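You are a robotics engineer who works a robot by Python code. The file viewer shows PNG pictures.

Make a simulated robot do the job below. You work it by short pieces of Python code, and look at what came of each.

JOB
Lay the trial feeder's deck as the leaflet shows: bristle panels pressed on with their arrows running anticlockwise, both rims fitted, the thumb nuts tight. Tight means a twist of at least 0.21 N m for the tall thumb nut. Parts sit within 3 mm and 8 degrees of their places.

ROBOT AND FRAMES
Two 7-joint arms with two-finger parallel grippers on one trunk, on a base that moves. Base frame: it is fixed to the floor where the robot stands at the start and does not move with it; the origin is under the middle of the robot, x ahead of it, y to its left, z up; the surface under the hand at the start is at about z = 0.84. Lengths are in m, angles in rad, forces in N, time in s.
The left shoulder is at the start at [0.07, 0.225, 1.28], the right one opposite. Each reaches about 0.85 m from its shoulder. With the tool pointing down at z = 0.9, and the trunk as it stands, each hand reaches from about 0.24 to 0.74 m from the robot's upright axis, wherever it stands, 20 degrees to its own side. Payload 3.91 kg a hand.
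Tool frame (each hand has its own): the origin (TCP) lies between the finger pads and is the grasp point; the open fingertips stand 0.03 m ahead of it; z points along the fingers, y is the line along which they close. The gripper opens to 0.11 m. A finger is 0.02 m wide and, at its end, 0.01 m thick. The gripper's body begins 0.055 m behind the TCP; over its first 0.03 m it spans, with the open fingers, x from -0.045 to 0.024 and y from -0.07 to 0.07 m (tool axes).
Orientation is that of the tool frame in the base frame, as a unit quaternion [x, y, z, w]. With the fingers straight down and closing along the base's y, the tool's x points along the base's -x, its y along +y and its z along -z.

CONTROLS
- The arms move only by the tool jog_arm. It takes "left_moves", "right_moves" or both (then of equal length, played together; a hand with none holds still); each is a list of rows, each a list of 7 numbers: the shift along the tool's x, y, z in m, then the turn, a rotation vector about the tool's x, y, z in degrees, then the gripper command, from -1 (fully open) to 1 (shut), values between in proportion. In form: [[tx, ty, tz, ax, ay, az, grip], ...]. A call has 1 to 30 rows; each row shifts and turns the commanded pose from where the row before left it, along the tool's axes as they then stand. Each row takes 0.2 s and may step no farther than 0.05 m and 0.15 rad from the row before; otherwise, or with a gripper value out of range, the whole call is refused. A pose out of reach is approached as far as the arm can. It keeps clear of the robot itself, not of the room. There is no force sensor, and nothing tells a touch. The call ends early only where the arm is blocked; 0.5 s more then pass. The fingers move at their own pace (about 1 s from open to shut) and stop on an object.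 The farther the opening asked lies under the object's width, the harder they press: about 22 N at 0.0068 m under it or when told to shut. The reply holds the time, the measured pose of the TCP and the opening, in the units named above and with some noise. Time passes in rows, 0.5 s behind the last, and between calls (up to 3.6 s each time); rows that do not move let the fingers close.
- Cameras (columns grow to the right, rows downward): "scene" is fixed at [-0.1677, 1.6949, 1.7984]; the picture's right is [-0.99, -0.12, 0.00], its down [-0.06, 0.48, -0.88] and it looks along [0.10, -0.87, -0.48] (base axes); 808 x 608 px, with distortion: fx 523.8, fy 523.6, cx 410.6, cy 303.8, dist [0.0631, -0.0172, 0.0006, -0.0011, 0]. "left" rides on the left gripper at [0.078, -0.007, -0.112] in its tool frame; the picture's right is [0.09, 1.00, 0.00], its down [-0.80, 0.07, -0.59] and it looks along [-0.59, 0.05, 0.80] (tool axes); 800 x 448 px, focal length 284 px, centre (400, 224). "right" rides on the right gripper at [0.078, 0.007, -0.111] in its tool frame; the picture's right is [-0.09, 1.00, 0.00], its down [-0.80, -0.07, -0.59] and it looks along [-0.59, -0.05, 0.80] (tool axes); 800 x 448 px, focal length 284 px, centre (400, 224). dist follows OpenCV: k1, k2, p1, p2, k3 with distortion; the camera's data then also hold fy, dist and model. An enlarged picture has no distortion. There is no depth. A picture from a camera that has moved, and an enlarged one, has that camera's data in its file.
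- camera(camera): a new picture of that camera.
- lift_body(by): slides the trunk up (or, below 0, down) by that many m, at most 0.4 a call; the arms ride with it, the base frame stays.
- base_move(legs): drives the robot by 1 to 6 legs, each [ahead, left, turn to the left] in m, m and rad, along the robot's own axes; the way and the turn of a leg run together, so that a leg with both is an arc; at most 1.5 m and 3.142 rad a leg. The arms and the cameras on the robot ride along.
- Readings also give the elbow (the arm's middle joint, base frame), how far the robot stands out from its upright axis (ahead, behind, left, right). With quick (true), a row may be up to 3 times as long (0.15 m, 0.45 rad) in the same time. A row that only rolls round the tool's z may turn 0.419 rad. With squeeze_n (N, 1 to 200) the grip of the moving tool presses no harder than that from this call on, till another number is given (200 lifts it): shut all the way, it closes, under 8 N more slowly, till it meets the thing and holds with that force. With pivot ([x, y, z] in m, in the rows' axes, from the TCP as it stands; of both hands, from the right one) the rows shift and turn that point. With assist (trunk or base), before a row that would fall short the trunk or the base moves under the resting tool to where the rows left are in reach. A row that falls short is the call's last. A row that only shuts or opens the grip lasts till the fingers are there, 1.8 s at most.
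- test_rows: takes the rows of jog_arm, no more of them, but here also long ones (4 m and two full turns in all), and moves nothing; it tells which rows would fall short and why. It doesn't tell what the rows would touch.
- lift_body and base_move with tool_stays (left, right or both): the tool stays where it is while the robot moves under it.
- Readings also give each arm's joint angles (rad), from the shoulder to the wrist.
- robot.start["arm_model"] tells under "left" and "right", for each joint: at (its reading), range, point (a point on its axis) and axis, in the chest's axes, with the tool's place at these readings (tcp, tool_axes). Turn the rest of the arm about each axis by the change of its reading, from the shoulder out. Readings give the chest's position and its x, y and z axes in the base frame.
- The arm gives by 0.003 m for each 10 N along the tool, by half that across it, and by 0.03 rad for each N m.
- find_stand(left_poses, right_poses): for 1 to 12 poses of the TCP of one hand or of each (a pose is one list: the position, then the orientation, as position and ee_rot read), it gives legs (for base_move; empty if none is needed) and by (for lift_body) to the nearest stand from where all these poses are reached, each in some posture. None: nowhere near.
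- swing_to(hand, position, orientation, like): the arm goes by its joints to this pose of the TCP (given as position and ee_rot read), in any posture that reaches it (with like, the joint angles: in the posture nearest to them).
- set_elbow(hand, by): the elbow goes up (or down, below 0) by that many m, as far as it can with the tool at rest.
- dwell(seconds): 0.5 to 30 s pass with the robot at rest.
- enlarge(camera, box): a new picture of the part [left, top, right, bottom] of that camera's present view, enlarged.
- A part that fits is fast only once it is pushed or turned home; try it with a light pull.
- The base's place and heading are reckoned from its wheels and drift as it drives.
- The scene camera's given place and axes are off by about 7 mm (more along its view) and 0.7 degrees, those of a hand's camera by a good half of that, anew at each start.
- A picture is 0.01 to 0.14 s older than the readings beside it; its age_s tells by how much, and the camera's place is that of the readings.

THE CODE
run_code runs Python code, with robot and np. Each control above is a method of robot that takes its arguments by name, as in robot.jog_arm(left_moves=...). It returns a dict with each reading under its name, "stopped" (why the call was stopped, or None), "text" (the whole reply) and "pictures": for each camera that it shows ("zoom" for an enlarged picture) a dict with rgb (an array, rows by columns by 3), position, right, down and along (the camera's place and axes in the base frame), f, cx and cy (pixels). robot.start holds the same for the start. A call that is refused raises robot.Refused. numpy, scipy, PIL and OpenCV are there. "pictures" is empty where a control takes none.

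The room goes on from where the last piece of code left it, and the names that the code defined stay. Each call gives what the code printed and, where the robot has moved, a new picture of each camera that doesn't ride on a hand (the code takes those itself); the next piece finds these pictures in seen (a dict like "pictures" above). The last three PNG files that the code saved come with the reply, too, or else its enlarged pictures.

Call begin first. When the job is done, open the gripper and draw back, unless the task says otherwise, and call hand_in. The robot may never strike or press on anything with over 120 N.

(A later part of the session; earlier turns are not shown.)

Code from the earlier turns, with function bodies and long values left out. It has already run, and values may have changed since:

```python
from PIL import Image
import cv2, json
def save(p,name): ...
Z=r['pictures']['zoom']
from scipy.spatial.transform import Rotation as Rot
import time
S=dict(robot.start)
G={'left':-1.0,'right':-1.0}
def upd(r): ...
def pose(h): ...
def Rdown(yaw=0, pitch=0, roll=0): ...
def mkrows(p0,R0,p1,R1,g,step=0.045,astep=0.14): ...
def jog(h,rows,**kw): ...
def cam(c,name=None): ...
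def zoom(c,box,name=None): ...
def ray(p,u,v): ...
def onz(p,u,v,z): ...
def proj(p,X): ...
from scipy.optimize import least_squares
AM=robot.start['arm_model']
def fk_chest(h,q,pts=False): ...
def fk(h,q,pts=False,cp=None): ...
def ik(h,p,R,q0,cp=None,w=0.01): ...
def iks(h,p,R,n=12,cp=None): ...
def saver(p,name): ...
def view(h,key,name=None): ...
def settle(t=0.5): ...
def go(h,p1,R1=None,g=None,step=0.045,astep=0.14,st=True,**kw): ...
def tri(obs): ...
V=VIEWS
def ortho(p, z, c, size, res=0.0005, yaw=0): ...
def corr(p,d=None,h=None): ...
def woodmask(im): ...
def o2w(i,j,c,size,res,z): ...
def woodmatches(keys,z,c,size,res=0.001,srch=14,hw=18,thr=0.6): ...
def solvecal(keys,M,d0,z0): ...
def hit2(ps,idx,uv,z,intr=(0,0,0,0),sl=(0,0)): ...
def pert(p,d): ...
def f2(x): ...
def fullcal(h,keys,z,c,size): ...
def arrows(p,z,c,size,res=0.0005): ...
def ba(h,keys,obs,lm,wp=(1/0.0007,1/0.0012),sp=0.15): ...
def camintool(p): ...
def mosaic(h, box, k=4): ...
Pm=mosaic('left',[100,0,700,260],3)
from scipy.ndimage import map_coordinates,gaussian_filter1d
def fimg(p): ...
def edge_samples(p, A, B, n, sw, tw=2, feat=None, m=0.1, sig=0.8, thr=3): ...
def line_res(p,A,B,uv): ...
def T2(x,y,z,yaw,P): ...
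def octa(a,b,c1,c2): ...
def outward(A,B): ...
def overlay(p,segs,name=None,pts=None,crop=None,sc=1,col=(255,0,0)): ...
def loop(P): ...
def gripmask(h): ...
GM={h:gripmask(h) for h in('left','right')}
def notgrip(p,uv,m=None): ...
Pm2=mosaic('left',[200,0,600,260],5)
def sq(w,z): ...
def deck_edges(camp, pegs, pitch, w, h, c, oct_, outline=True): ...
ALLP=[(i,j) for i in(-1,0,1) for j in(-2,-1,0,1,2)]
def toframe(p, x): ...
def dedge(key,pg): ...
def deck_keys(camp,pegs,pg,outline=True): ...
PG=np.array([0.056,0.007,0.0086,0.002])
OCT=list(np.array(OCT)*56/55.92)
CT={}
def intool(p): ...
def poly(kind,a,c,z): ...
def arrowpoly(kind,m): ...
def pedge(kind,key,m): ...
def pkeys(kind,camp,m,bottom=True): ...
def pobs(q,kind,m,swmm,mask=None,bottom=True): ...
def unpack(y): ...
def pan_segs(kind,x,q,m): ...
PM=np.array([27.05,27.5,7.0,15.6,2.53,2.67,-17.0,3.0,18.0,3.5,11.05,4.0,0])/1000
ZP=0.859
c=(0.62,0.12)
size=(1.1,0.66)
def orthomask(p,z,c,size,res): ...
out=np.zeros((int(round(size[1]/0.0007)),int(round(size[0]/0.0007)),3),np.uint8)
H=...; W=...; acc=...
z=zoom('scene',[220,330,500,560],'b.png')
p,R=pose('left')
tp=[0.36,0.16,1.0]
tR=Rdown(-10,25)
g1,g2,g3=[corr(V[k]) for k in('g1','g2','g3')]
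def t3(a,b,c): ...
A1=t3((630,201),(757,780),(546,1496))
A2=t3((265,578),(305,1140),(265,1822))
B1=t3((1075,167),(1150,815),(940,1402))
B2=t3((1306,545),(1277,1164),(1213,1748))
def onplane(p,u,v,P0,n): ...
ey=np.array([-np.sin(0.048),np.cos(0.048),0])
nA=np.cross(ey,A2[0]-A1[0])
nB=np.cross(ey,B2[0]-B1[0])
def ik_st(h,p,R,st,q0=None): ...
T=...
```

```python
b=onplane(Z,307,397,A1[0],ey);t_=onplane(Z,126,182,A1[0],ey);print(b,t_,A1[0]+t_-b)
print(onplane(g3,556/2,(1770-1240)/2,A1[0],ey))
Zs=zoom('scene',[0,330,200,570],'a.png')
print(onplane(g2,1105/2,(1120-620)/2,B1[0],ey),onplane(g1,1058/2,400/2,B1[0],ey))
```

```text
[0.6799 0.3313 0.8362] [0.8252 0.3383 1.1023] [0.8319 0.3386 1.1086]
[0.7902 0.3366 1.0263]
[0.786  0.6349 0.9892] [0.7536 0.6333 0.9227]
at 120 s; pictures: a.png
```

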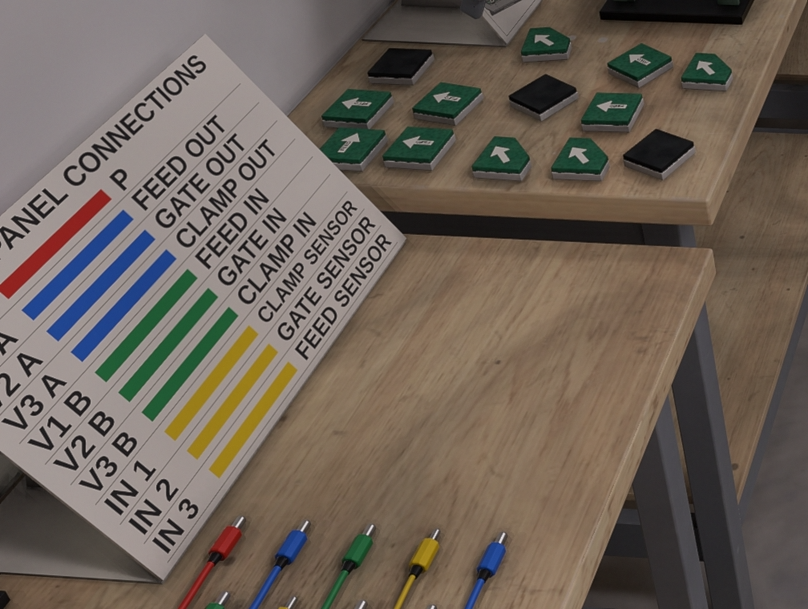

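```python
class Tf:
    def __init__(s,p,R): s.p=np.array(p,float);s.R=R
    def __mul__(s,o): return Tf(s.p+s.R.apply(o.p),s.R*o.R)
    def inv(s): Ri=s.R.inv();return Tf(-Ri.apply(s.p),Ri)
    def ap(s,X): return s.R.apply(X)+s.p
    def d(s,v): return s*Tf(v[:3],Rot.from_rotvec(v[3:6]))
    def __repr__(s): return 'Tf(%s mm, zyx %s deg)'%(np.round(s.p*1000,2),np.round(s.R.as_euler('ZYX',degrees=True),2))
def TZ(x,y,z,yaw): return Tf([x,y,z],Rot.from_euler('z',yaw,degrees=True))
def toolT(h): return Tf(*pose(h))
def inframe(p,T):
    Ti=T.inv();q=dict(p);q['position']=Ti.ap(p['position'])
    for k in('right','down','along'): q[k]=Ti.R.apply(p[k])
    return q
def basecam(h): return dict(CT[h],f=283.7,cx=400.,cy=224.)
def hullmask(m,h,P):
    c=basecam(h);P=np.array(P);a=(P-c['position'])@c['along']
    if a.min()<0.01: return
    uv=proj(c,P);cv2.fillConvexPoly(m,cv2.convexHull(np.clip(uv-0.5,-5000,5000).round().astype(np.int32)),1)
def box(x,y,z): return np.array([[a,b,c] for a in x for b in y for c in z])
def gmask(h,w,extra=()):
    m=np.zeros((448,800),np.uint8)
    for s in(1,-1):
        hullmask(m,h,box((-0.0105,0.0105),(s*(w/2-0.0003),s*(w/2+0.011)),(0.0303,0.0)))
        hullmask(m,h,box((-0.0125,0.0125),(s*(w/2-0.0003),s*(w/2+0.018)),(0.004,-0.06)))
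    hullmask(m,h,box((-0.045,0.027),(-0.075,0.075),(-0.054,-0.085)))
    m[300:,60:780]=1
    for P in extra: hullmask(m,h,P)
    return cv2.dilate(m,np.ones((3,3),np.uint8))
def panhull(kind): return np.vstack([poly(kind,0.0278,0.002,0.0002),poly(kind,0.0278,0.002,-0.016)])
def fitpose(p,T0,obsf,edgef,sws,tilt=0.01,zs=None,verbose=False):
    fimg(p);d=np.zeros(6)
    for sw in sws:
        ob=obsf(inframe(p,T0.d(d)),sw)
        if not ob: return None,dict(n=0)
        A=np.concatenate([np.repeat(edgef(k)[0][None],len(e),0) for k,e in ob]);B=np.concatenate([np.repeat(edgef(k)[1][None],len(e),0) for k,e in ob]);U=np.concatenate([e[:,:2] for k,e in ob])
        def res(d):
            q=inframe(p,T0.d(d));a=proj(q,A);b=proj(q,B);t=b-a;t/=np.linalg.norm(t,axis=1)[:,None]
            return (U[:,0]-a[:,0])*-t[:,1]+(U[:,1]-a[:,1])*t[:,0]
        sc=0.5*max(1,sw) if sw>1 else 0.5
        def f(d): return np.r_[res(d)/sc,np.tile(d[3:5]/tilt/3,9),np.tile([d[2]/(zs or 1)/3],9)]
        s=least_squares(f,d,loss='soft_l1' if sw>1.1 else 'cauchy',x_scale=0.001,max_nfev=25);d=s.x
    r=np.abs(res(d));sd=np.sqrt(np.diag(np.linalg.pinv(s.jac.T@s.jac)))
    return T0.d(d),dict(n=len(r),inl=round(float((r<1).mean()),2),med=round(float(np.median(r)),2),sd=np.round(sd*1000,2))
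def fit_panel(p,T0,kind,mask,sws=(5,3,1.5,0.8,0.6),tilt=0.01,zs=None,bottom=True):
    return fitpose(p,T0,lambda q,sw:pobs(q,kind,PM,sw,mask,bottom),lambda k:pedge(kind,k,PM),sws,tilt,zs)
def shot(h,pts=None,k=4,mg=14,box_=None):
    if box_ is None:
        uv=proj(basecam(h),np.array(pts));box_=[uv[:,0].min()-mg,uv[:,1].min()-mg,uv[:,0].max()+mg,uv[:,1].max()+mg]
    return intool(mosaic(h,box_,k))
def psegs(p,T,kind): return [tuple(T.ap(P) for P in pedge(kind,k,PM)) for k in pkeys(kind,T.inv().ap(p['position']),PM)]
def gcmd(w): return 1-w/0.055
def rel(h,D,g=None,step=0.045,astep=0.14,st=True,**kw):
    # D: Tf in the present tool frame
    if g is not None: G[h]=g
    r=jog(h,mkrows(np.zeros(3),Rot.identity(),D.p,D.R,G[h],step,astep),**kw)
    if st: settle()
    return r
def grip(h,g,**kw):
    G[h]=g;r=upd(robot.jog_arm(**{h+'_moves':[[0,0,0,0,0,0,float(g)]]},**kw));settle();return S[h+'_gripper_width']
FL=Rot.from_quat([0,1,0,0])
def graspT(k,off=0,depth=0.0055,offy=0):
    # tool pose in the panel's frame; k = tool yaw relative to the panel, off along the hand's forward axis
    return TZ(0,0,0.03-depth,k)*Tf([off,offy,0],FL)
PAN={'S1':('s',TZ(0.490,0.4623,ZP,4)),'S2':('s',TZ(0.4948,0.365,ZP,-27.6)),'S3':('s',TZ(0.688,0.468,ZP,-6)),'S4':('s',TZ(0.677,0.553,ZP,-2)),'S5':('s',TZ(0.787,0.491,ZP,0)),'S6':('s',TZ(0.756,0.565,ZP,-90)),
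'S7':('s',TZ(0.747,-0.312,ZP,0)),'S8':('s',TZ(0.825,-0.32,ZP,-86)),'C1':('c',TZ(0.486,0.550,ZP,2.8)),'C2':('c',TZ(0.573,0.558,ZP,0)),'C3':('c',TZ(0.404,0.368,ZP,0)),'C4':('c',TZ(0.626,0.334,ZP,14)),
'K1':('k',TZ(0.408,0.53,ZP,-20)),'K2':('k',TZ(0.583,0.443,ZP,-25)),'K3':('k',TZ(0.785,0.40,ZP,2))}
for nm,keys in(('S1','f0'),('S2','l0'),('S3','f1'),('S4','f1'),('S5','f1'),('S6','g3'),('C1','l0'),('C2','f0'),('C3','l0'),('C4','f0'),('K1','l0'),('K2','f0'),('K3','f1'),('S7','d3'),('S8','d3')):
    p=corr(V[keys]);kind,T=PAN[nm];T1,info=fit_panel(p,T,kind,GM[p['hand']],sws=(6,4,3,2),tilt=0.001,zs=0.0002);print(nm,T1,info)
    PAN[nm]=(kind,TZ(*T1.p[:2],ZP,T1.R.as_euler('ZYX',degrees=True)[0]))
```

```text
S1 Tf([490.41 463.25 859.01] mm, zyx [ 3.84 -0.    0.  ] deg) {'n': 50, 'inl': 1.0, 'med': 0.19, 'sd': array([ 0.19,  0.19,  0.2 ,  1.  ,  1.  , 12.47])}
S2 Tf([495.82 364.66 859.01] mm, zyx [-28.03  -0.     0.  ] deg) {'n': 63, 'inl': 1.0, 'med': 0.2, 'sd': array([ 0.24,  0.25,  0.2 ,  1.  ,  1.  , 14.6 ])}
S3 Tf([690.2  468.54 858.98] mm, zyx [-7.13  0.01 -0.  ] deg) {'n': 76, 'inl': 1.0, 'med': 0.37, 'sd': array([ 0.35,  0.3 ,  0.2 ,  1.  ,  1.  , 17.83])}
S4 Tf([679.81 553.52 859.  ] mm, zyx [ 1.5  -0.01  0.  ] deg) {'n': 96, 'inl': 0.83, 'med': 0.34, 'sd': array([ 0.34,  0.25,  0.2 ,  1.  ,  1.  , 15.36])}
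S5 Tf([789.74 491.64 858.99] mm, zyx [ 0.58  0.   -0.  ] deg) {'n': 75, 'inl': 0.99, 'med': 0.28, 'sd': array([ 0.51,  0.36,  0.2 ,  1.  ,  1.  , 23.75])}
S6 Tf([755.98 563.78 859.  ] mm, zyx [-88.8   0.   -0. ] deg) {'n': 74, 'inl': 0.99, 'med': 0.2, 'sd': array([ 0.38,  0.41,  0.2 ,  1.  ,  1.  , 21.7 ])}
C1 Tf([486.69 550.31 859.  ] mm, zyx [ 2.93  0.   -0.  ] deg) {'n': 83, 'inl': 0.87, 'med': 0.31, 'sd': array([ 0.26,  0.25,  0.2 ,  1.  ,  1.  , 14.1 ])}
C2 Tf([572.94 559.98 858.95] mm, zyx [ 0.27 -0.   -0.  ] deg) {'n': 85, 'inl': 0.93, 'med': 0.33, 'sd': array([ 0.24,  0.24,  0.2 ,  1.  ,  1.  , 13.39])}
C3 Tf([404.06 368.03 859.01] mm, zyx [ 0.51 -0.   -0.  ] deg) {'n': 43, 'inl': 0.98, 'med': 0.31, 'sd': array([ 0.22,  0.26,  0.2 ,  1.  ,  1.  , 15.89])}
C4 Tf([628.54 332.2  859.  ] mm, zyx [12.65 -0.   -0.  ] deg) {'n': 61, 'inl': 0.9, 'med': 0.22, 'sd': array([ 0.27,  0.27,  0.2 ,  1.  ,  1.  , 15.43])}
K1 None {'n': 0}
Traceback (most recent call last):
  File "code35", line 70, in <module>
    PAN[nm]=(kind,TZ(*T1.p[:2],ZP,T1.R.as_euler('ZYX',degrees=True)[0]))
                      ^^^^
AttributeError: 'NoneType' object has no attribute 'p'
at 120 s; pictures: none, as the robot has not moved
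```

```python
p=corr(V['l0']);kind,T=PAN['K1'];q=inframe(p,T);fimg(q)
print(pkeys(kind,q['position'],PM),[(k,len(e)) for k,e in pobs(q,kind,PM,6,GM['left'])])
print(fit_panel(p,T,kind,GM['left'],sws=(6,),tilt=0.001,zs=0.0002))
overlay(p,psegs(p,T,kind),'a.png',sc=4,crop=(1800,100,2400,550))
```

```text
[('t', 1), ('m', 3), ('b', 3)] [(('t', 1), 13), (('m', 3), 13), (('b', 3), 13)]
(Tf([-7828.02  3659.91   859.  ] mm, zyx [-20.81  -0.03  -0.  ] deg), {'n': 39, 'inl': 0.36, 'med': 1.58, 'sd': array([21710.81,   512.57,     0.2 ,     1.  ,     1.02,    47.14])})
at 120 s; pictures: a.png
```

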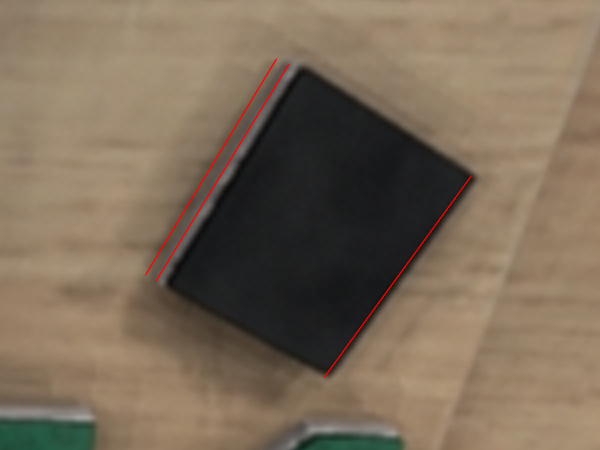

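```python
def pkeys(kind,camp,m,bottom=True):
    K=[]
    for j in range(5 if kind=='c' else 4):
        A,B=pedge(kind,('t',j),m);d=(camp-A)@outward(A,B)/camp[2]
        if d<0: K.append(('t',j))
        else:
            K.append(('m',j))
            if bottom and d>0.2: K.append(('b',j))
    if kind!='k': K+=[('a',j) for j in range(7)]
    return K
def pobs(q,kind,m,swmm,mask=None,bottom=True):
    ob=[];pxmm=q['f']/np.linalg.norm(q['position'])/1000;sw=max(2,int(swmm*pxmm))
    for key in pkeys(kind,q['position'],m,bottom and swmm<1):
        A,B=pedge(kind,key,m);n=max(2,int(np.linalg.norm(B-A)/0.004))
        a,b,o=proj(q,np.array([A,B,A+0.001*outward(A,B)]));t=b-a;pol=np.sign((o-a)@[-t[1],t[0]])*(-1 if key[0]=='a' else 1)
        ft=None if key[0]=='b' else (lambda v,s:pol*gaussian_filter1d(v[...,0],s,axis=1,order=1))
        e=edge_samples(q,A,B,n,sw,thr=2,m=0.12,sig=1.0,feat=ft)
        if len(e): e=e[notgrip(q,e,mask)]
        if len(e)>0: ob.append((key,e))
    return ob
for nm,keys in(('K1','l0'),('K2','f0'),('K3','f1'),('S7','d3'),('S8','d3'),('S4','g3')):
    p=corr(V[keys]);kind,T=PAN[nm];T1,info=fit_panel(p,T,kind,GM[p['hand']],sws=(6,4,3,2),tilt=0.001,zs=0.0002);print(nm,T1,info)
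    PAN[nm]=(kind,TZ(*T1.p[:2],ZP,T1.R.as_euler('ZYX',degrees=True)[0]))
DK=TZ(0.5053,0.1015,0.8988,2.77)
SLOT={(1,-2):('c',90),(1,-1):('s',90),(1,0):('s',90),(1,1):('s',90),(1,2):('c',180),(0,2):('s',180),(0,-2):('s',0),(0,1):('k',0),(0,0):('k',0),(0,-1):('k',0),(-1,2):('c',-90),(-1,1):('s',-90),(-1,0):('s',-90),(-1,-1):('s',-90),(-1,-2):('c',0)}
HP=0.016
def slotT(ij,dz=0): return TZ(ij[0]*0.056,ij[1]*0.056,HP+dz,SLOT[ij][1])
def goT(h,T,g=None,**kw): return go(h,T.p,T.R,g,**kw)
def look_panel(h,T,kind,sws=(5,3,1.5,0.8,0.6),name=None,tilt=0.006,zs=None,extra=()):
    # T: expected pose in the tool frame
    p=shot(h,T.ap(panhull(kind)));m=gmask(h,S[h+'_gripper_width'],extra)
    T1,info=fit_panel(p,T,kind,m,sws,tilt,zs)
    if name and T1 is not None: overlay(p,psegs(p,T1,kind),name)
    return T1,info,p
go('left',[0.49,0.45,1.02],Rdown(0),g=gcmd(0.072))
kind,T=PAN['S2'];Tg=T*graspT(0);goT('left',Tf(Tg.p+[0,0,0.03],Tg.R))
Tp,info,p=look_panel('left',toolT('left').inv()*T,kind,name='a.png');print(Tp,info,toolT('left')*Tp,S['left_joint angles'],S['left_gripper_width'])
p=cam('left');m=gmask('left',S['left_gripper_width']);im=p['rgb'].copy();im[m>0,0]=150;Image.fromarray(im).save('b.png')
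```

```text
K1 Tf([408.24 532.14 859.01] mm, zyx [-20.01   0.    -0.  ] deg) {'n': 52, 'inl': 1.0, 'med': 0.36, 'sd': array([ 0.18,  0.26,  0.2 ,  1.  ,  1.  , 11.35])}
K2 Tf([584.35 443.85 858.97] mm, zyx [-25.9   0.   -0. ] deg) {'n': 52, 'inl': 1.0, 'med': 0.18, 'sd': array([ 0.23,  0.23,  0.2 ,  1.  ,  1.  , 12.58])}
K3 Tf([786.63 401.47 858.97] mm, zyx [2.9  0.01 0.  ] deg) {'n': 52, 'inl': 1.0, 'med': 0.34, 'sd': array([ 0.71,  0.36,  0.2 ,  1.  ,  1.  , 24.37])}
S7 Tf([ 751.06 -311.69  859.01] mm, zyx [-0.53  0.   -0.  ] deg) {'n': 76, 'inl': 1.0, 'med': 0.18, 'sd': array([ 0.26,  0.23,  0.2 ,  1.  ,  1.  , 14.3 ])}
S8 Tf([ 826.55 -321.23  858.99] mm, zyx [-83.05   0.    -0.  ] deg) {'n': 76, 'inl': 1.0, 'med': 0.21, 'sd': array([ 0.29,  0.31,  0.2 ,  1.  ,  1.  , 17.35])}
S4 Tf([679.7  553.36 859.  ] mm, zyx [ 0.71  0.   -0.  ] deg) {'n': 76, 'inl': 1.0, 'med': 0.35, 'sd': array([ 0.38,  0.24,  0.2 ,  1.  ,  1.  , 16.82])}
Tf([-1.86 -0.49 52.99] mm, zyx [ 179.67   -0.46 -179.85] deg) {'n': 89, 'inl': 0.98, 'med': 0.25, 'sd': array([0.06, 0.02, 0.15, 3.67, 2.77, 1.64])} Tf([495.28 364.84 859.4 ] mm, zyx [-27.69   0.66  -0.02] deg) [1.719, 0.995, -2.129, 1.552, -1.138, 0.084, 1.637] 0.0717
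at 124 s; pictures: scene, a.png, b.png
```

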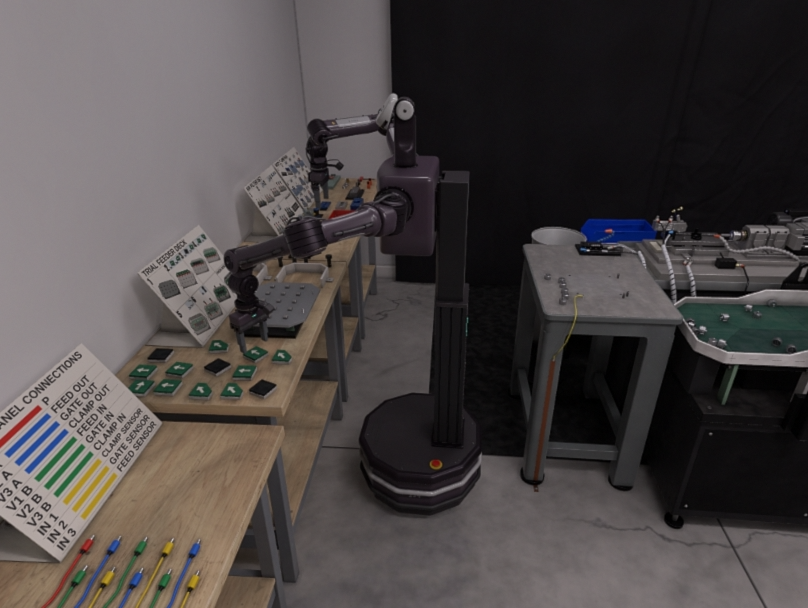

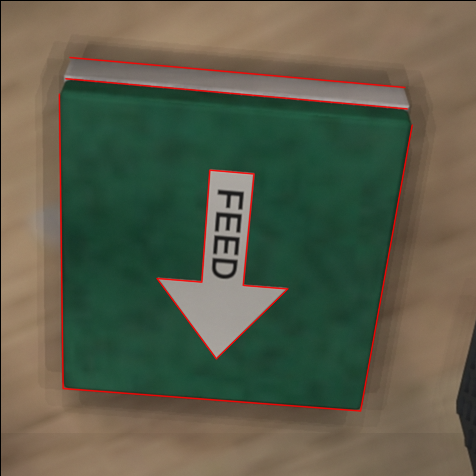

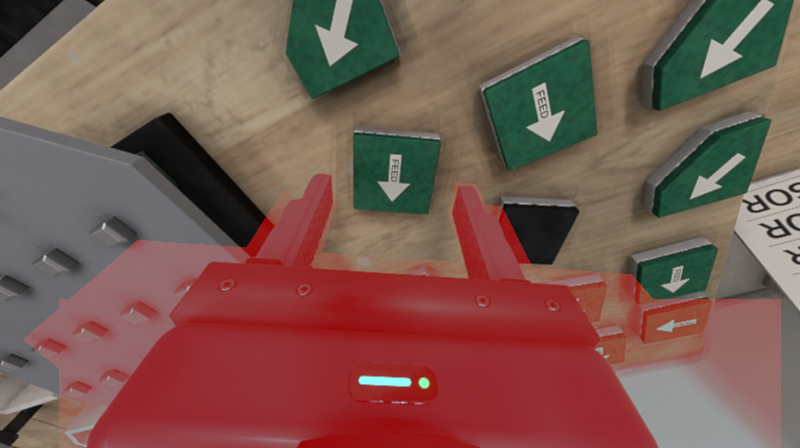

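```python
def yawof(R): return (R*FL.inv()).as_euler('ZYX',degrees=True)[0]
def wrap(a): return (a+180)%360-180
def predq(h,T,dyaw):
    rg=np.array(AM[h]['range']);mid=rg.mean(1);hw=(rg[:,1]-rg[:,0])/2;q0=np.array(S[h+'_joint angles'],float);q0[:6]=np.clip(q0[:6],rg[:6,0]+1e-3,rg[:6,1]-1e-3)
    q0[6]+=np.radians(dyaw)*(1 if h=='left' else -1);lo=rg[:,0].copy();hi=rg[:,1].copy();lo[6]=-20;hi[6]=20
    def f(q):
        pp,RR=fk(h,q);return np.r_[(pp-T.p)*10,(RR*T.R.inv()).as_rotvec()*3,0.01*((q-mid)/hw)[:6]**3,0.01*(q-q0)[:6]]
    s=least_squares(f,q0,bounds=(lo,hi),max_nfev=40);return s.x,np.linalg.norm(s.fun[:6])
def pathrows(h,T,g,step=0.045,astep=0.14,dyaw=None):
    T0=toolT(h)
    if dyaw is None:
        dyaw=wrap(yawof(T.R)-yawof(T0.R));q,e=predq(h,T,dyaw)
        if abs(q[6])>np.pi: dyaw+=-360*np.sign(q[6])*(1 if h=='left' else -1)
    Rz=lambda a:Rot.from_euler('z',a,degrees=True)
    rv=(T0.R.inv()*Rz(-dyaw)*T.R).as_rotvec();d=T.p-T0.p
    n=max(1,int(np.ceil(max(np.linalg.norm(d)/step,(np.linalg.norm(rv)+abs(np.radians(dyaw)))/astep))))
    rows=[];A=T0
    for i in range(1,n+1):
        B=Tf(T0.p+d*i/n,Rz(dyaw*i/n)*T0.R*Rot.from_rotvec(rv*i/n));D=A.inv()*B;A=B
        rows.append([*map(float,D.p),*map(float,np.degrees(D.R.as_rotvec())),float(g)])
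    return rows
class Halt(Exception): pass
def goT(h,T,g=None,step=0.045,astep=0.14,dyaw=None,st=True,test=True):
    if g is not None: G[h]=g
    rows=pathrows(h,T,G[h],step,astep,dyaw)
    if test:
        k=int(np.ceil(len(rows)/29));tr=rows if k==1 else pathrows(h,T,G[h],step*k,astep*k,dyaw)
        tx=robot.test_rows(**{h+'_moves':tr})['text']
        if 'every row' not in tx: raise Halt(tx)
    r=jog(h,rows)
    if st: settle()
    E=toolT(h).inv()*T
    if r.get('stopped') or np.linalg.norm(E.p)>0.007 or E.R.magnitude()>0.03: raise Halt('goT %s %s %s'%(E,r.get('stopped'),S[h+'_joint angles']))
    return r
def up(T,dz): return Tf(T.p+[0,0,dz],T.R)
def flat(D):
    # keep only translation and turn about the tool's z
    return Tf(D.p,Rot.from_rotvec([0,0,D.R.as_rotvec()[2]]))
def approach(h,nm,Gp,name='a.png',hover=0.03):
    kind,T=PAN[nm]
    Tp,info,p=look_panel(h,toolT(h).inv()*T,kind,sws=(7,5,3,1.5,0.8,0.6));print(' seen',toolT(h)*Tp,info)
    if info['inl']<0.7: overlay(p,psegs(p,Tp,kind),name);raise Halt('bad fit')
    D=flat(Tp*up(Gp,0.011));rel(h,D,step=0.012)
    Tp,info,p=look_panel(h,D.inv()*Tp,kind,sws=(3,1.5,0.8,0.6))
    if info['inl']<0.7: overlay(p,psegs(p,Tp,kind),name);raise Halt('bad fit')
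    D=flat(Tp*Gp);print(' step',D);rel(h,D,step=0.006)
    Tp,info,p=look_panel(h,D.inv()*Tp,kind,sws=(3,1.5,0.8,0.6),name=name);print(' left over',Tp*Gp,info)
    return Tp
h='left';kind,T=PAN['S2'];Gp=graspT(180)
goT(h,up(toolT(h),0.04));goT(h,up(T*Gp,0.06));goT(h,up(T*Gp,0.03));print(S['left_joint angles'])
Tp=approach(h,'S2',Gp)
```

```text
[1.745, 0.986, -2.157, 1.555, -1.127, 0.098, -1.494]
 seen Tf([494.88 364.55 859.67] mm, zyx [-27.76  -0.87  -0.02] deg) {'n': 89, 'inl': 1.0, 'med': 0.28, 'sd': array([0.05, 0.02, 0.13, 3.97, 3.12, 1.48])}
 step Tf([-0.06 -0.71 10.89] mm, zyx [-0.25  0.    0.  ] deg)
 left over Tf([-0.04  0.42  0.66] mm, zyx [0.07 0.75 0.18] deg) {'n': 89, 'inl': 1.0, 'med': 0.23, 'sd': array([0.04, 0.02, 0.08, 2.89, 1.85, 1.32])}
at 135 s; pictures: scene, a.png
```

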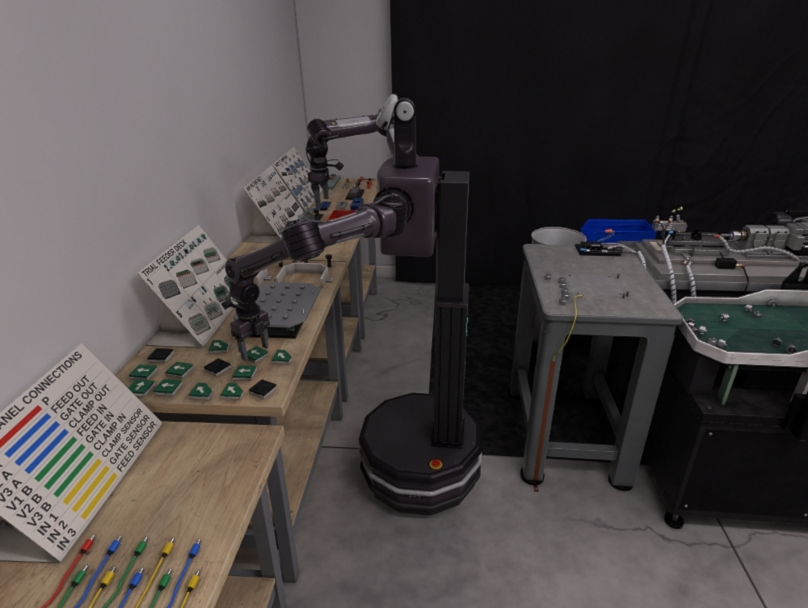

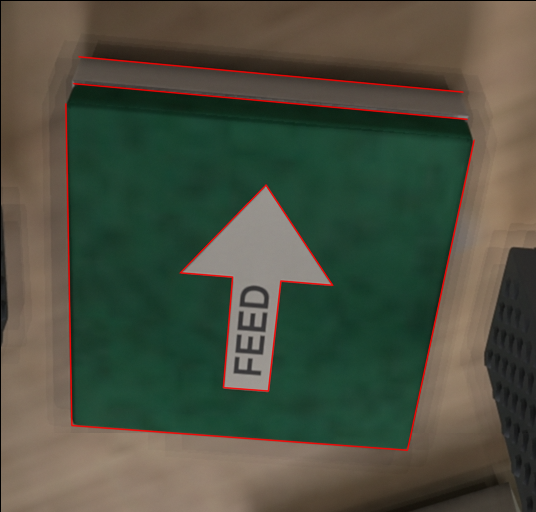

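```python
rel(h,TZ(0,0,0.0006,0));print(grip(h,1.0))
Tp1,info,p=look_panel(h,Tp,'s',sws=(3,1.5,0.8,0.6));print(Tp1,info)
rel(h,TZ(0,0,-0.03,0),step=0.01)
TH,info,p=look_panel(h,Tp1,'s',sws=(3,1.5,0.8,0.6),name='a.png');print(TH,info,S['left_gripper_width'])
cam('left','b.png')
```

```text
0.0542
Tf([ 0.53  0.06 24.56] mm, zyx [  -0.05    0.76 -179.85] deg) {'n': 72, 'inl': 1.0, 'med': 0.22, 'sd': array([0.06, 0.02, 0.12, 2.91, 2.2 , 1.38])}
Tf([ 0.51  0.07 24.63] mm, zyx [  -0.04    0.77 -179.78] deg) {'n': 71, 'inl': 0.92, 'med': 0.25, 'sd': array([0.06, 0.02, 0.13, 3.57, 2.45, 1.62])} 0.0542
at 140 s; pictures: scene, a.png, b.png
```

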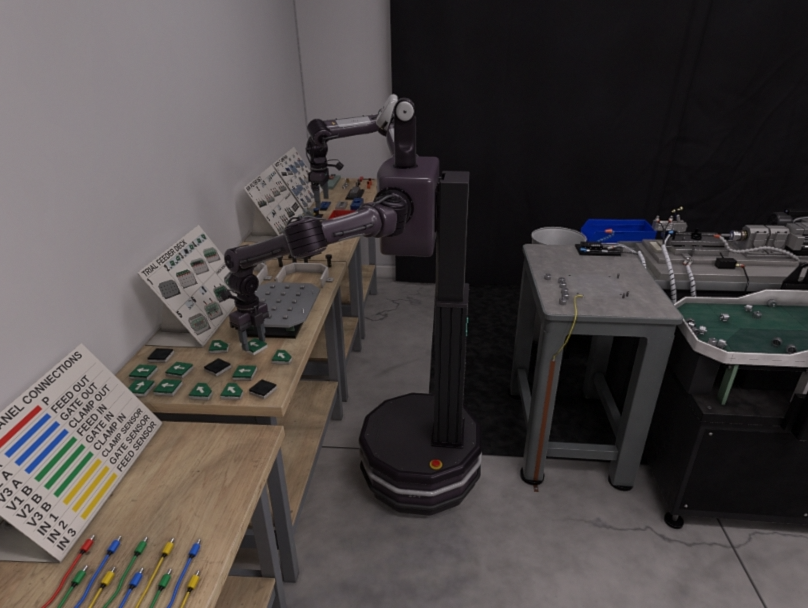

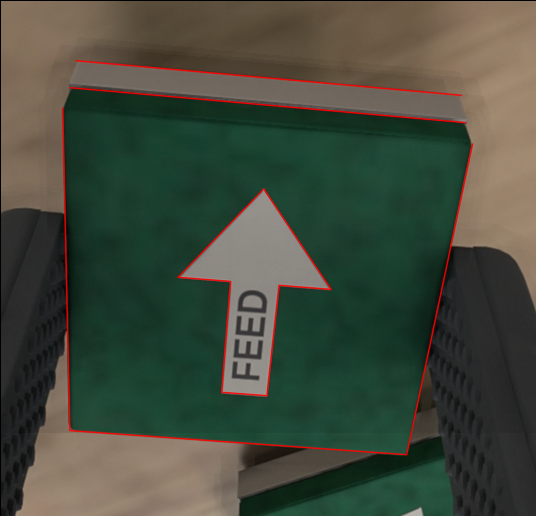

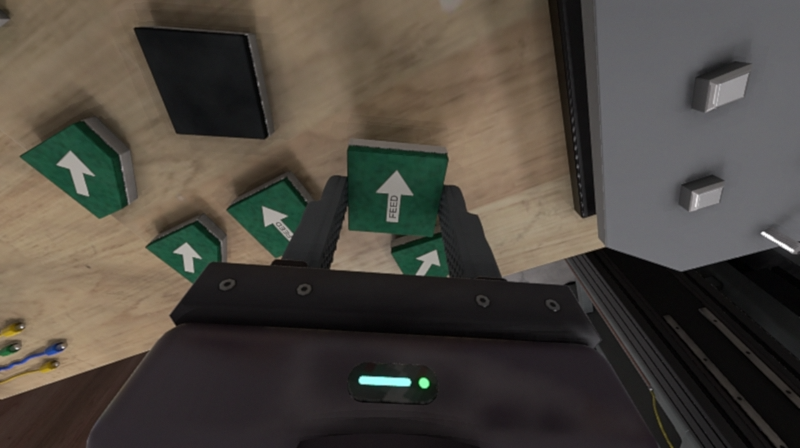

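```python
PLACED={}
def dobs(q,swmm,mask,pegs):
    ob=[]
    for key in deck_keys(q['position'],pegs if swmm<1.6 else [],PG):
        A,B=dedge(key,PG)
        if key[0]=='o':
            # clip the edge into pieces so that parts behind the camera do no harm
            n=max(1,int(np.linalg.norm(B-A)/0.04));es=[]
            for i in range(n):
                a=A+(B-A)*i/n;b=A+(B-A)*(i+1)/n;sw=max(2,int(swmm*q['f']/np.linalg.norm(q['position']-a)/1000))
                es.append(edge_samples(q,a,b,6,sw,thr=2,m=0.1,sig=1.0,feat=lambda v,s:np.abs(gaussian_filter1d(v[...,0]-v[...,2],s,axis=1,order=1))*2+0.3*np.abs(gaussian_filter1d(v[...,1],s,axis=1,order=1))))
            e=np.concatenate(es)
        else:
            sw=max(2,int(swmm*q['f']/np.linalg.norm(q['position']-A)/1000));e=edge_samples(q,A,B,3,sw,thr=1.5,m=0.2,sig=1.0)
        if len(e): e=e[notgrip(q,e,mask)]
        if len(e): e=e[q['rgb'][e[:,1].astype(int),e[:,0].astype(int)].sum(1)>0]
        if len(e): ob.append((key,e))
    return ob
def look_deck(h,Td,held=(),sws=(6,3,1.5,0.8,0.6),name=None,k=3,extra=()):
    p=shot(h,k=k,box_=[4,0,796,285])
    ex=list(held)+[(Td*T).ap(panhull(kd)) for kd,T in PLACED.values()]+[Td.ap(P) for P in extra]
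    m=gmask(h,S[h+'_gripper_width'],ex);pegs=[ij for ij in ALLP if ij not in PLACED]
    T1,info=fitpose(p,Td,lambda q,sw:dobs(q,sw,m,pegs),lambda k:dedge(k,PG),sws,tilt=0.006)
    if name and T1 is not None:
        q=inframe(p,T1);ob=dobs(q,0.6,m,pegs);segs=[]
        for k_,e in ob:
            A,B=dedge(k_,PG);n=8 if k_[0]=='o' else 1
            for i in range(n):
                a=A+(B-A)*i/n;b=A+(B-A)*(i+1)/n
                if min((a-q['position'])@q['along'],(b-q['position'])@q['along'])>0.02: segs.append((a,b))
        im=overlay(q,segs,pts=np.concatenate([e for _,e in ob]));Image.fromarray(im[::-1,::-1]).resize((1600,int(im.shape[0]*1600/im.shape[1])),Image.LANCZOS).save(name)
    return T1,info,p
def level(T): return Tf(T.p,Rdown(yawof(T.R)))
ij=(1,0)
Tt=level(DK*slotT(ij,0.018)*TH.inv())
T0=toolT(h);goT(h,level(Tf([*T0.p[:2],1.0],T0.R)));goT(h,Tf([*Tt.p[:2],1.0],Tt.R));goT(h,Tt,step=0.02);print(S['left_joint angles'])
Td,info,p=look_deck(h,toolT(h).inv()*DK,[TH.ap(panhull('s'))],name='a.png');print(toolT(h)*Td,info)
TH,info=fit_panel(p,TH,'s',gmask(h,0.0542),sws=(2,1,0.6));print(TH,info)
print('panel in slot frame',slotT(ij).inv()*Td.inv()*TH)
```

```text
[1.716, 0.309, -2.005, 1.306, -1.225, 0.229, 1.056]
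Traceback (most recent call last):
  File "code40", line 38, in <module>
    Td,info,p=look_deck(h,toolT(h).inv()*DK,[TH.ap(panhull('s'))],name='a.png');print(toolT(h)*Td,info)
                                                                                      ~~~~~~~~^~~
  File "code35", line 4, in __mul__
    def __mul__(s,o): return Tf(s.p+s.R.apply(o.p),s.R*o.R)
                                              ^^^
AttributeError: 'NoneType' object has no attribute 'p'
at 147 s; pictures: scene, 316_zoom.png, 317_zoom.png, 318_zoom.png
```

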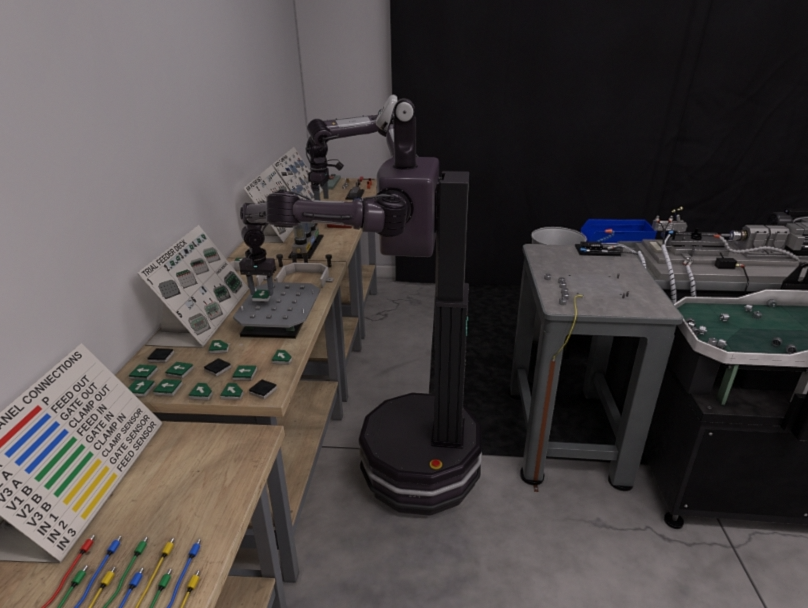

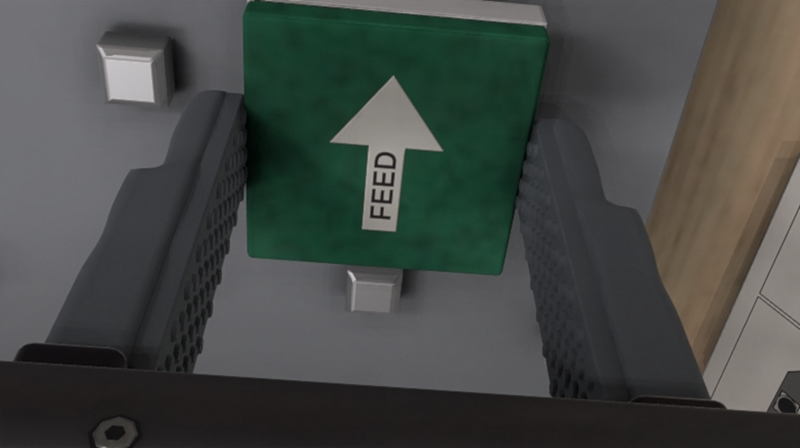

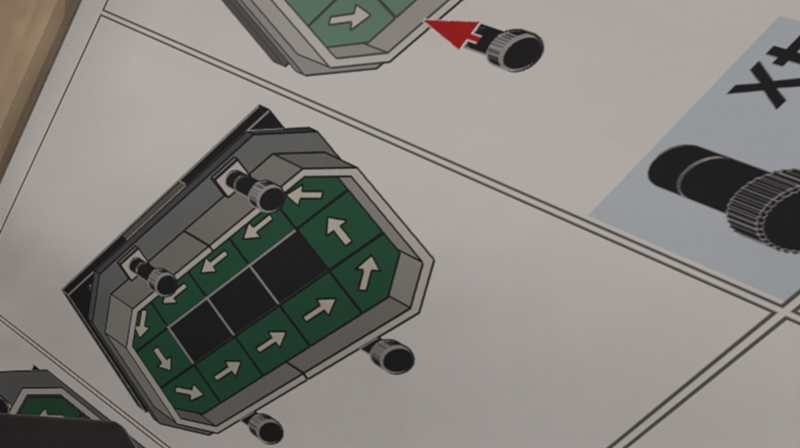

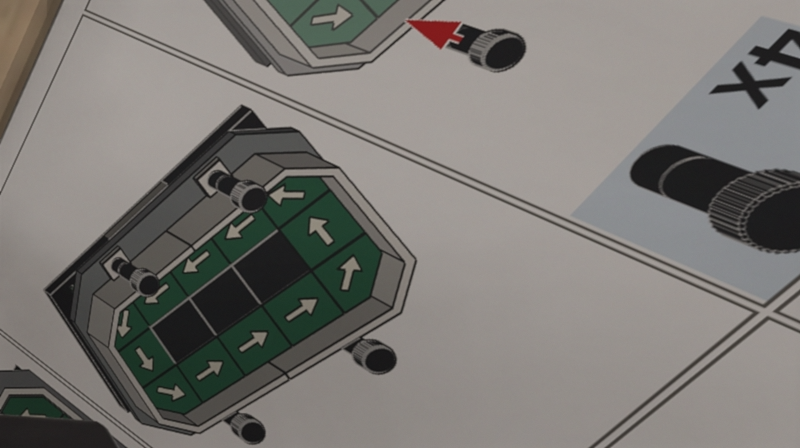

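```python
def fitpose(p,T0,obsf,edgef,sws,tilt=0.01,zs=None,xys=0.01,d0=None):
    fimg(p);d=np.zeros(6) if d0 is None else np.array(d0,float);dd=d.copy()
    for sw in sws:
        ob=obsf(inframe(p,T0.d(d)),sw)
        if not ob: return None,dict(n=0,inl=0)
        A=np.concatenate([np.repeat(edgef(k)[0][None],len(e),0) for k,e in ob]);B=np.concatenate([np.repeat(edgef(k)[1][None],len(e),0) for k,e in ob]);U=np.concatenate([e[:,:2] for k,e in ob])
        def res(d):
            q=inframe(p,T0.d(d));n=np.cross(A-q['position'],B-q['position']);a=n@q['right'];b=n@q['down'];c=n@q['along']
            return (a*(U[:,0]-q['cx'])+b*(U[:,1]-q['cy'])+c*q['f'])/np.hypot(a,b)
        sc=0.5*max(1,sw) if sw>1 else 0.5
        def f(d): return np.r_[res(d)/sc,np.tile(d[3:5]/tilt/3,9),np.tile([d[2]/(zs or 0.01)/3],9),np.tile((d-dd)[:2]/xys/3,9),d[5]/0.1]
        s=least_squares(f,d,loss='soft_l1' if sw>1.1 else 'cauchy',x_scale=0.001,max_nfev=25);d=s.x
    r=np.abs(res(d));sd=np.sqrt(np.diag(np.linalg.pinv(s.jac.T@s.jac)))
    return T0.d(d),dict(n=len(r),inl=round(float((r<1).mean()),2),med=round(float(np.median(r)),2),sd=np.round(sd*1000,2))
def coarse(p,T0,segs,mask,rng=0.006,st=0.0005,cap=4.0,zs=(0,),yaws=(0,)):
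    g=cv2.GaussianBlur(fimg(p).mean(2),(0,0),1.3);gx=cv2.Sobel(g,cv2.CV_32F,1,0)/8;gy=cv2.Sobel(g,cv2.CV_32F,0,1)/8;H,W=g.shape
    P=[];Tn=[]
    for A,B in segs:
        L=np.linalg.norm(B-A);n=max(3,int(L/0.008))
        for t in np.linspace(0.2 if n==3 else 0.03,0.8 if n==3 else 0.97,n): P.append(A+(B-A)*t);Tn.append((B-A)/L)
    P=np.array(P);Tn=np.array(Tn);q=inframe(p,T0);ok=(P-q['position'])@q['along']>0.03;P=P[ok];Tn=Tn[ok]
    uv=proj(q,P);ok=(uv[:,0]>0)&(uv[:,0]<W)&(uv[:,1]>0)&(uv[:,1]<H)&notgrip(q,uv,mask);P=P[ok];Tn=Tn[ok]
    t=proj(q,P+Tn*0.001)-proj(q,P);t/=np.linalg.norm(t,axis=1)[:,None]
    a=np.arange(-rng,rng+1e-9,st);D=np.stack([*np.meshgrid(a,a),np.zeros((len(a),len(a)))],-1).reshape(-1,3);best=(-1,None)
    for yw in yaws:
      Py=Rot.from_euler('z',yw).apply(P)
      for z in zs:
        uv=(proj(q,Py[None]+D[:,None]+[0,0,z])-0.5).astype(np.float32)
        sx=cv2.remap(gx,uv[...,0],uv[...,1],cv2.INTER_LINEAR);sy=cv2.remap(gy,uv[...,0],uv[...,1],cv2.INTER_LINEAR)
        sc=np.minimum(np.abs(-sx*t[:,1]+sy*t[:,0]),cap).mean(1);i=np.argmax(sc)
        if sc[i]>best[0]: best=(sc[i],np.r_[D[i,:2],z,0,0,yw])
    return best
def dsegs(campos,pegs): return [dedge(k,PG) for k in deck_keys(campos,pegs,PG)]
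def look_deck(h,Td,held=(),rng=0.005,name=None,k=3,extra=(),p=None):
    if p is None: p=shot(h,k=k,box_=[6,0,790,285])
    ex=list(held)+[(Td*T).ap(panhull(kd)) for kd,T in PLACED.values()]+[Td.ap(P) for P in extra]
    m=gmask(h,S[h+'_gripper_width'],ex);pegs=[ij for ij in ALLP if ij not in PLACED]
    sc,d0=coarse(p,Td,dsegs(Td.inv().ap(p['position']),pegs),m,rng,zs=(-0.002,-0.001,0,0.001,0.002),yaws=(-0.01,-0.005,0,0.005,0.01))
    T1,info=fitpose(p,Td,lambda q,sw:dobs(q,sw,m,pegs),lambda k:dedge(k,PG),(1.5,1.0,0.7,0.5),tilt=0.006,d0=d0,xys=0.002)
    info['coarse']=(round(float(sc),1),np.round(d0[[0,1,2,5]]*1000,1))
    if name and T1 is not None:
        q=inframe(p,T1);ob=dobs(q,0.6,m,pegs);segs=[]
        for k_,e in ob:
            A,B=dedge(k_,PG);n=8 if k_[0]=='o' else 1
            for i in range(n):
                a=A+(B-A)*i/n;b=A+(B-A)*(i+1)/n
                if min((a-q['position'])@q['along'],(b-q['position'])@q['along'])>0.02: segs.append((a,b))
        im=overlay(q,segs,pts=np.concatenate([e for _,e in ob]));Image.fromarray(im[::-1,::-1]).resize((1600,int(im.shape[0]*1600/im.shape[1])),Image.LANCZOS).save(name)
    return T1,info,p
t=time.time()
Td,info,p=look_deck(h,toolT(h).inv()*DK,[TH.ap(panhull('s'))],name='a.png');print(toolT(h)*Td,info,time.time()-t)
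TH,info=fit_panel(p,TH,'s',gmask(h,0.0542),sws=(2,1,0.6));print(TH,info)
print('panel in slot frame',slotT(ij).inv()*Td.inv()*TH)
```

```text
Tf([506.2  103.67 897.84] mm, zyx [ 2.77 -0.03  0.05] deg) {'n': 81, 'inl': 0.84, 'med': 0.21, 'sd': array([0.04, 0.05, 0.05, 0.68, 0.56, 0.46]), 'coarse': (3.2, array([ 1.,  2., -1.,  5.]))} 5.40810227394104
Tf([ 0.5  -0.   24.62] mm, zyx [ -0.05   0.69 180.  ] deg) {'n': 71, 'inl': 0.99, 'med': 0.11, 'sd': array([0.06, 0.02, 0.13, 4.46, 2.33, 2.02])}
panel in slot frame Tf([-0.91  0.79 18.11] mm, zyx [ 0.04 -0.64  0.03] deg)
at 147 s; pictures: a.png
```

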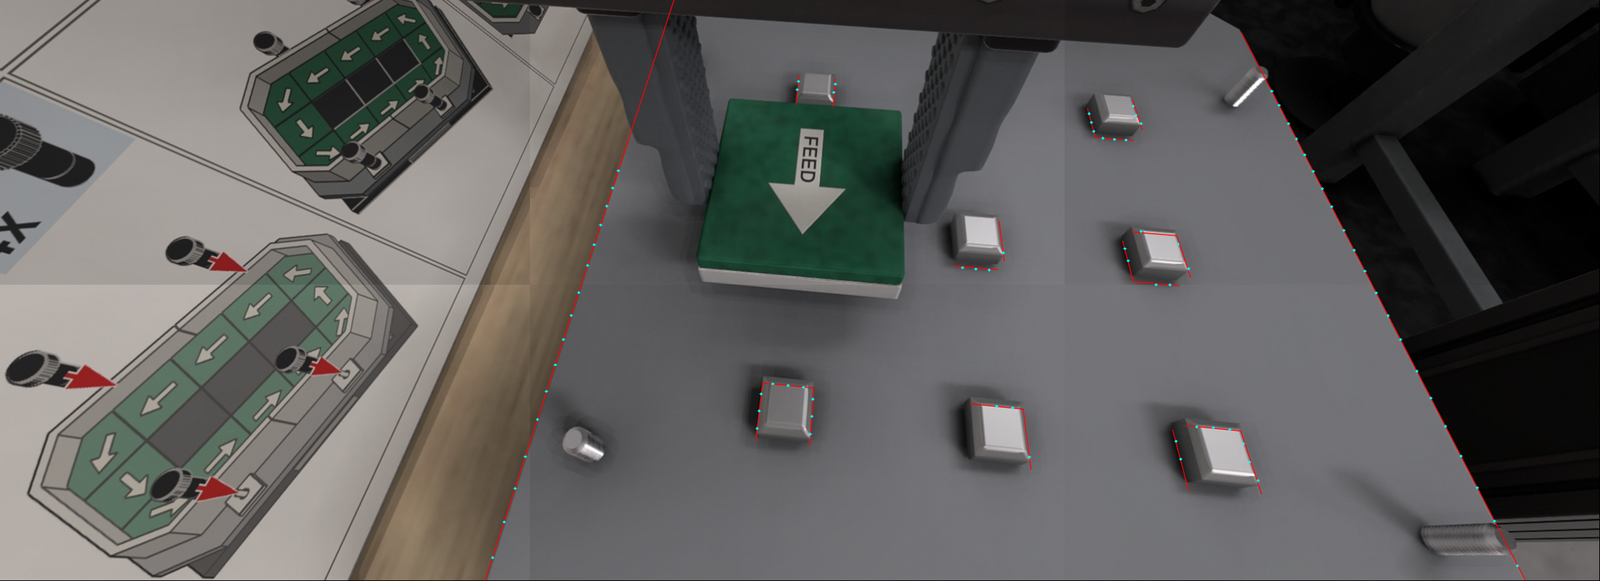

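```python
def deck_keys(camp,pegs,pg,outline=True):
    E=[]
    if outline:
        for j in range(8):
            A,B=dedge(('o',j),pg)
            if (camp-A)@outward(A,B)<-0.005: E.append(('o',j))
    for (i,j) in pegs:
        for s_ in range(4):
            A,B=dedge(('p',i,j,s_,1),pg);d=(camp-A)@outward(A,B)/(camp[2]-pg[2])
            if d>0.25: E.append(('p',i,j,s_,0))
            if d>0.25 or -0.85<d<0: E.append(('p',i,j,s_,1))
            if d>-0.45 or d<-1.0: E.append(('p',i,j,s_,2))
    return E
pD=p
Td,info,p=look_deck(h,toolT(h).inv()*DK,[TH.ap(panhull('s'))],name='a.png',p=pD);print(toolT(h)*Td,info)
# refine the peg's shape in this and two earlier views
VS=[(pD,Td,gmask(h,0.0542,[TH.ap(panhull('s'))])),(Pm,TZ(0.5055,0.1016,0.8989,2.8),GM['left']),(Pm2,TZ(0.5052,0.1013,0.8989,2.76),GM['left'])]
y=np.r_[PG,np.zeros(18)]
for sw in(1.0,0.7,0.5,0.4):
    PG=y[:4].copy();OB=[dobs(inframe(p_,T.d(y[4+6*n:10+6*n])),sw,m,ALLP) for n,(p_,T,m) in enumerate(VS)]
    def f(y):
        r=[]
        for n,(p_,T,m) in enumerate(VS):
            q=inframe(p_,T.d(y[4+6*n:10+6*n]))
            for k,e in OB[n]:
                A,B=dedge(k,y[:4]);nn=np.cross(A-q['position'],B-q['position']);a=nn@q['right'];b=nn@q['down']
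                r.append((a*(e[:,0]-q['cx'])+b*(e[:,1]-q['cy'])+nn@q['along']*q['f'])/np.hypot(a,b)/0.5)
        return np.concatenate(r+[[(y[0]-0.056)/0.00002]])
    s=least_squares(f,y,loss='cauchy',x_scale=0.001,max_nfev=10);y=s.x;print(y*1000,np.median(np.abs(s.fun))*0.5)
PG=y[:4].copy()
Td,info,p=look_deck(h,toolT(h).inv()*DK,[TH.ap(panhull('s'))],name='a.png',p=pD);print(toolT(h)*Td,info)
print('panel in slot frame',slotT(ij).inv()*Td.inv()*TH)
```

```text
Tf([506.04 101.99 898.02] mm, zyx [ 2.79 -0.23  0.06] deg) {'n': 156, 'inl': 0.71, 'med': 0.55, 'sd': array([0.03, 0.04, 0.04, 0.61, 0.41, 0.4 ]), 'coarse': (3.3, array([ 1. ,  0.5, -1. ,  5. ]))}
[56.0825  7.0282  8.6865  1.7911  0.0989  0.1702 -0.0177 -0.0688  0.2858  0.0063  0.1688  0.0032 -0.3277 -0.0097 -0.0306 -0.1079  0.5744 -0.1404 -0.5106
 -0.2037  0.2286  0.0156] 0.48132161586308325
[56.0783  7.023   8.6599  1.7651  0.1737  0.1582 -0.0988 -0.4446  2.1941  0.1664  0.1416  0.0063 -0.3157 -0.0372 -0.6734 -0.255   0.5316 -0.1379 -0.4568
 -0.6091  1.0609  0.0211] 0.2926791453237144
[56.0784  7.0213  8.6527  1.7571  0.1835  0.1573 -0.1053 -0.3942  2.3104  0.235   0.1352  0.0065 -0.3191 -0.0242 -0.674  -0.2379  0.5395 -0.1383 -0.4701
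 -0.5856  1.0288 -0.0495] 0.25754499191217
[56.0774  7.0194  8.6457  1.7503  0.1843  0.1527 -0.1073 -0.3638  2.3324  0.2192  0.1338  0.0064 -0.3182 -0.0157 -0.6961 -0.2253  0.543  -0.1355 -0.4817
 -0.559   0.9339 -0.1002] 0.25353585717332466
Tf([506.22 102.15 897.91] mm, zyx [ 2.81 -0.1   0.03] deg) {'n': 150, 'inl': 0.79, 'med': 0.23, 'sd': array([0.02, 0.04, 0.04, 0.57, 0.33, 0.35]), 'coarse': (3.3, array([ 1. ,  0.5, -1. ,  5. ]))}
panel in slot frame Tf([ 0.57  0.69 17.97] mm, zyx [-0.   -0.66  0.1 ] deg)
at 147 s; pictures: a.png
```

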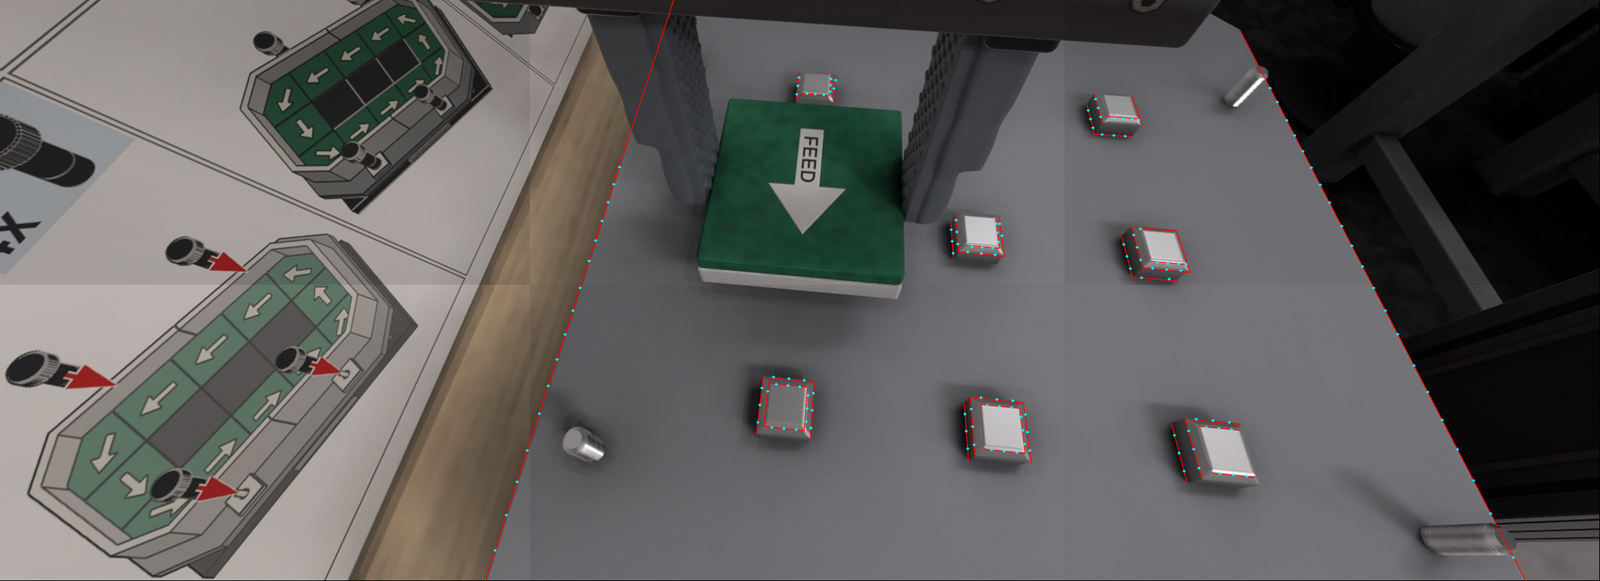

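```python
OCT=list(np.array(OCT)*56/56.077);PG=np.array([0.056,0.00701,0.00864,0.00175])
def both(h,Td,TH,kind,ij,name=None,rng=0.002):
    Td,info,p=look_deck(h,Td,[TH.ap(panhull(kind))],name=name,rng=rng)
    if Td is None or info['inl']<0.5: raise Halt('deck fit %s'%info)
    T2,i2=fit_panel(p,TH,kind,gmask(h,S[h+'_gripper_width']),sws=(2,1,0.6),tilt=0.02,bottom=False)
    E=slotT(ij).inv()*Td.inv()*T2
    print('  slot err',E,'| in hand',np.round(T2.p*1000,1),'| fits',info['n'],info['inl'],i2['n'],i2['inl'],'| deck',np.round((toolT(h)*Td).p*1000,1))
    return Td,T2,E
def step_to(h,Td,TH,ij,dz,step=0.005):
    Tw=Td*slotT(ij,dz)   # wanted panel pose, tool frame
    rz=(Tw.R*TH.R.inv()).as_rotvec()[2];R=Rot.from_rotvec([0,0,rz]);D=Tf(Tw.p-R.apply(TH.p),R)
    rel(h,D,step=step);return D.inv()*Td
for dz in(0.0105,0.0100,0.006):
    Td=step_to(h,Td,TH,ij,dz);Td,TH,E=both(h,Td,TH,'s',ij,name='a.png')
```

```text
slot err Tf([-0.35  0.17 11.38] mm, zyx [ 0.02 -0.65  0.02] deg) | in hand [ 0.5 -0.  24.5] | fits 153 0.76 58 1.0 | deck [505.6 102.3 898.8]
  slot err Tf([0.22 0.41 9.73] mm, zyx [-0.01 -0.77  0.07] deg) | in hand [ 0.6 -0.  24.5] | fits 154 0.76 58 1.0 | deck [506.2 102.9 898.6]
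  slot err Tf([-0.07 -0.24  5.84] mm, zyx [ 0.01 -0.82  0.07] deg) | in hand [ 0.5 -0.  24.5] | fits 158 0.75 58 1.0 | deck [505.5 102.4 897.6]
at 150 s; pictures: scene, a.png
```

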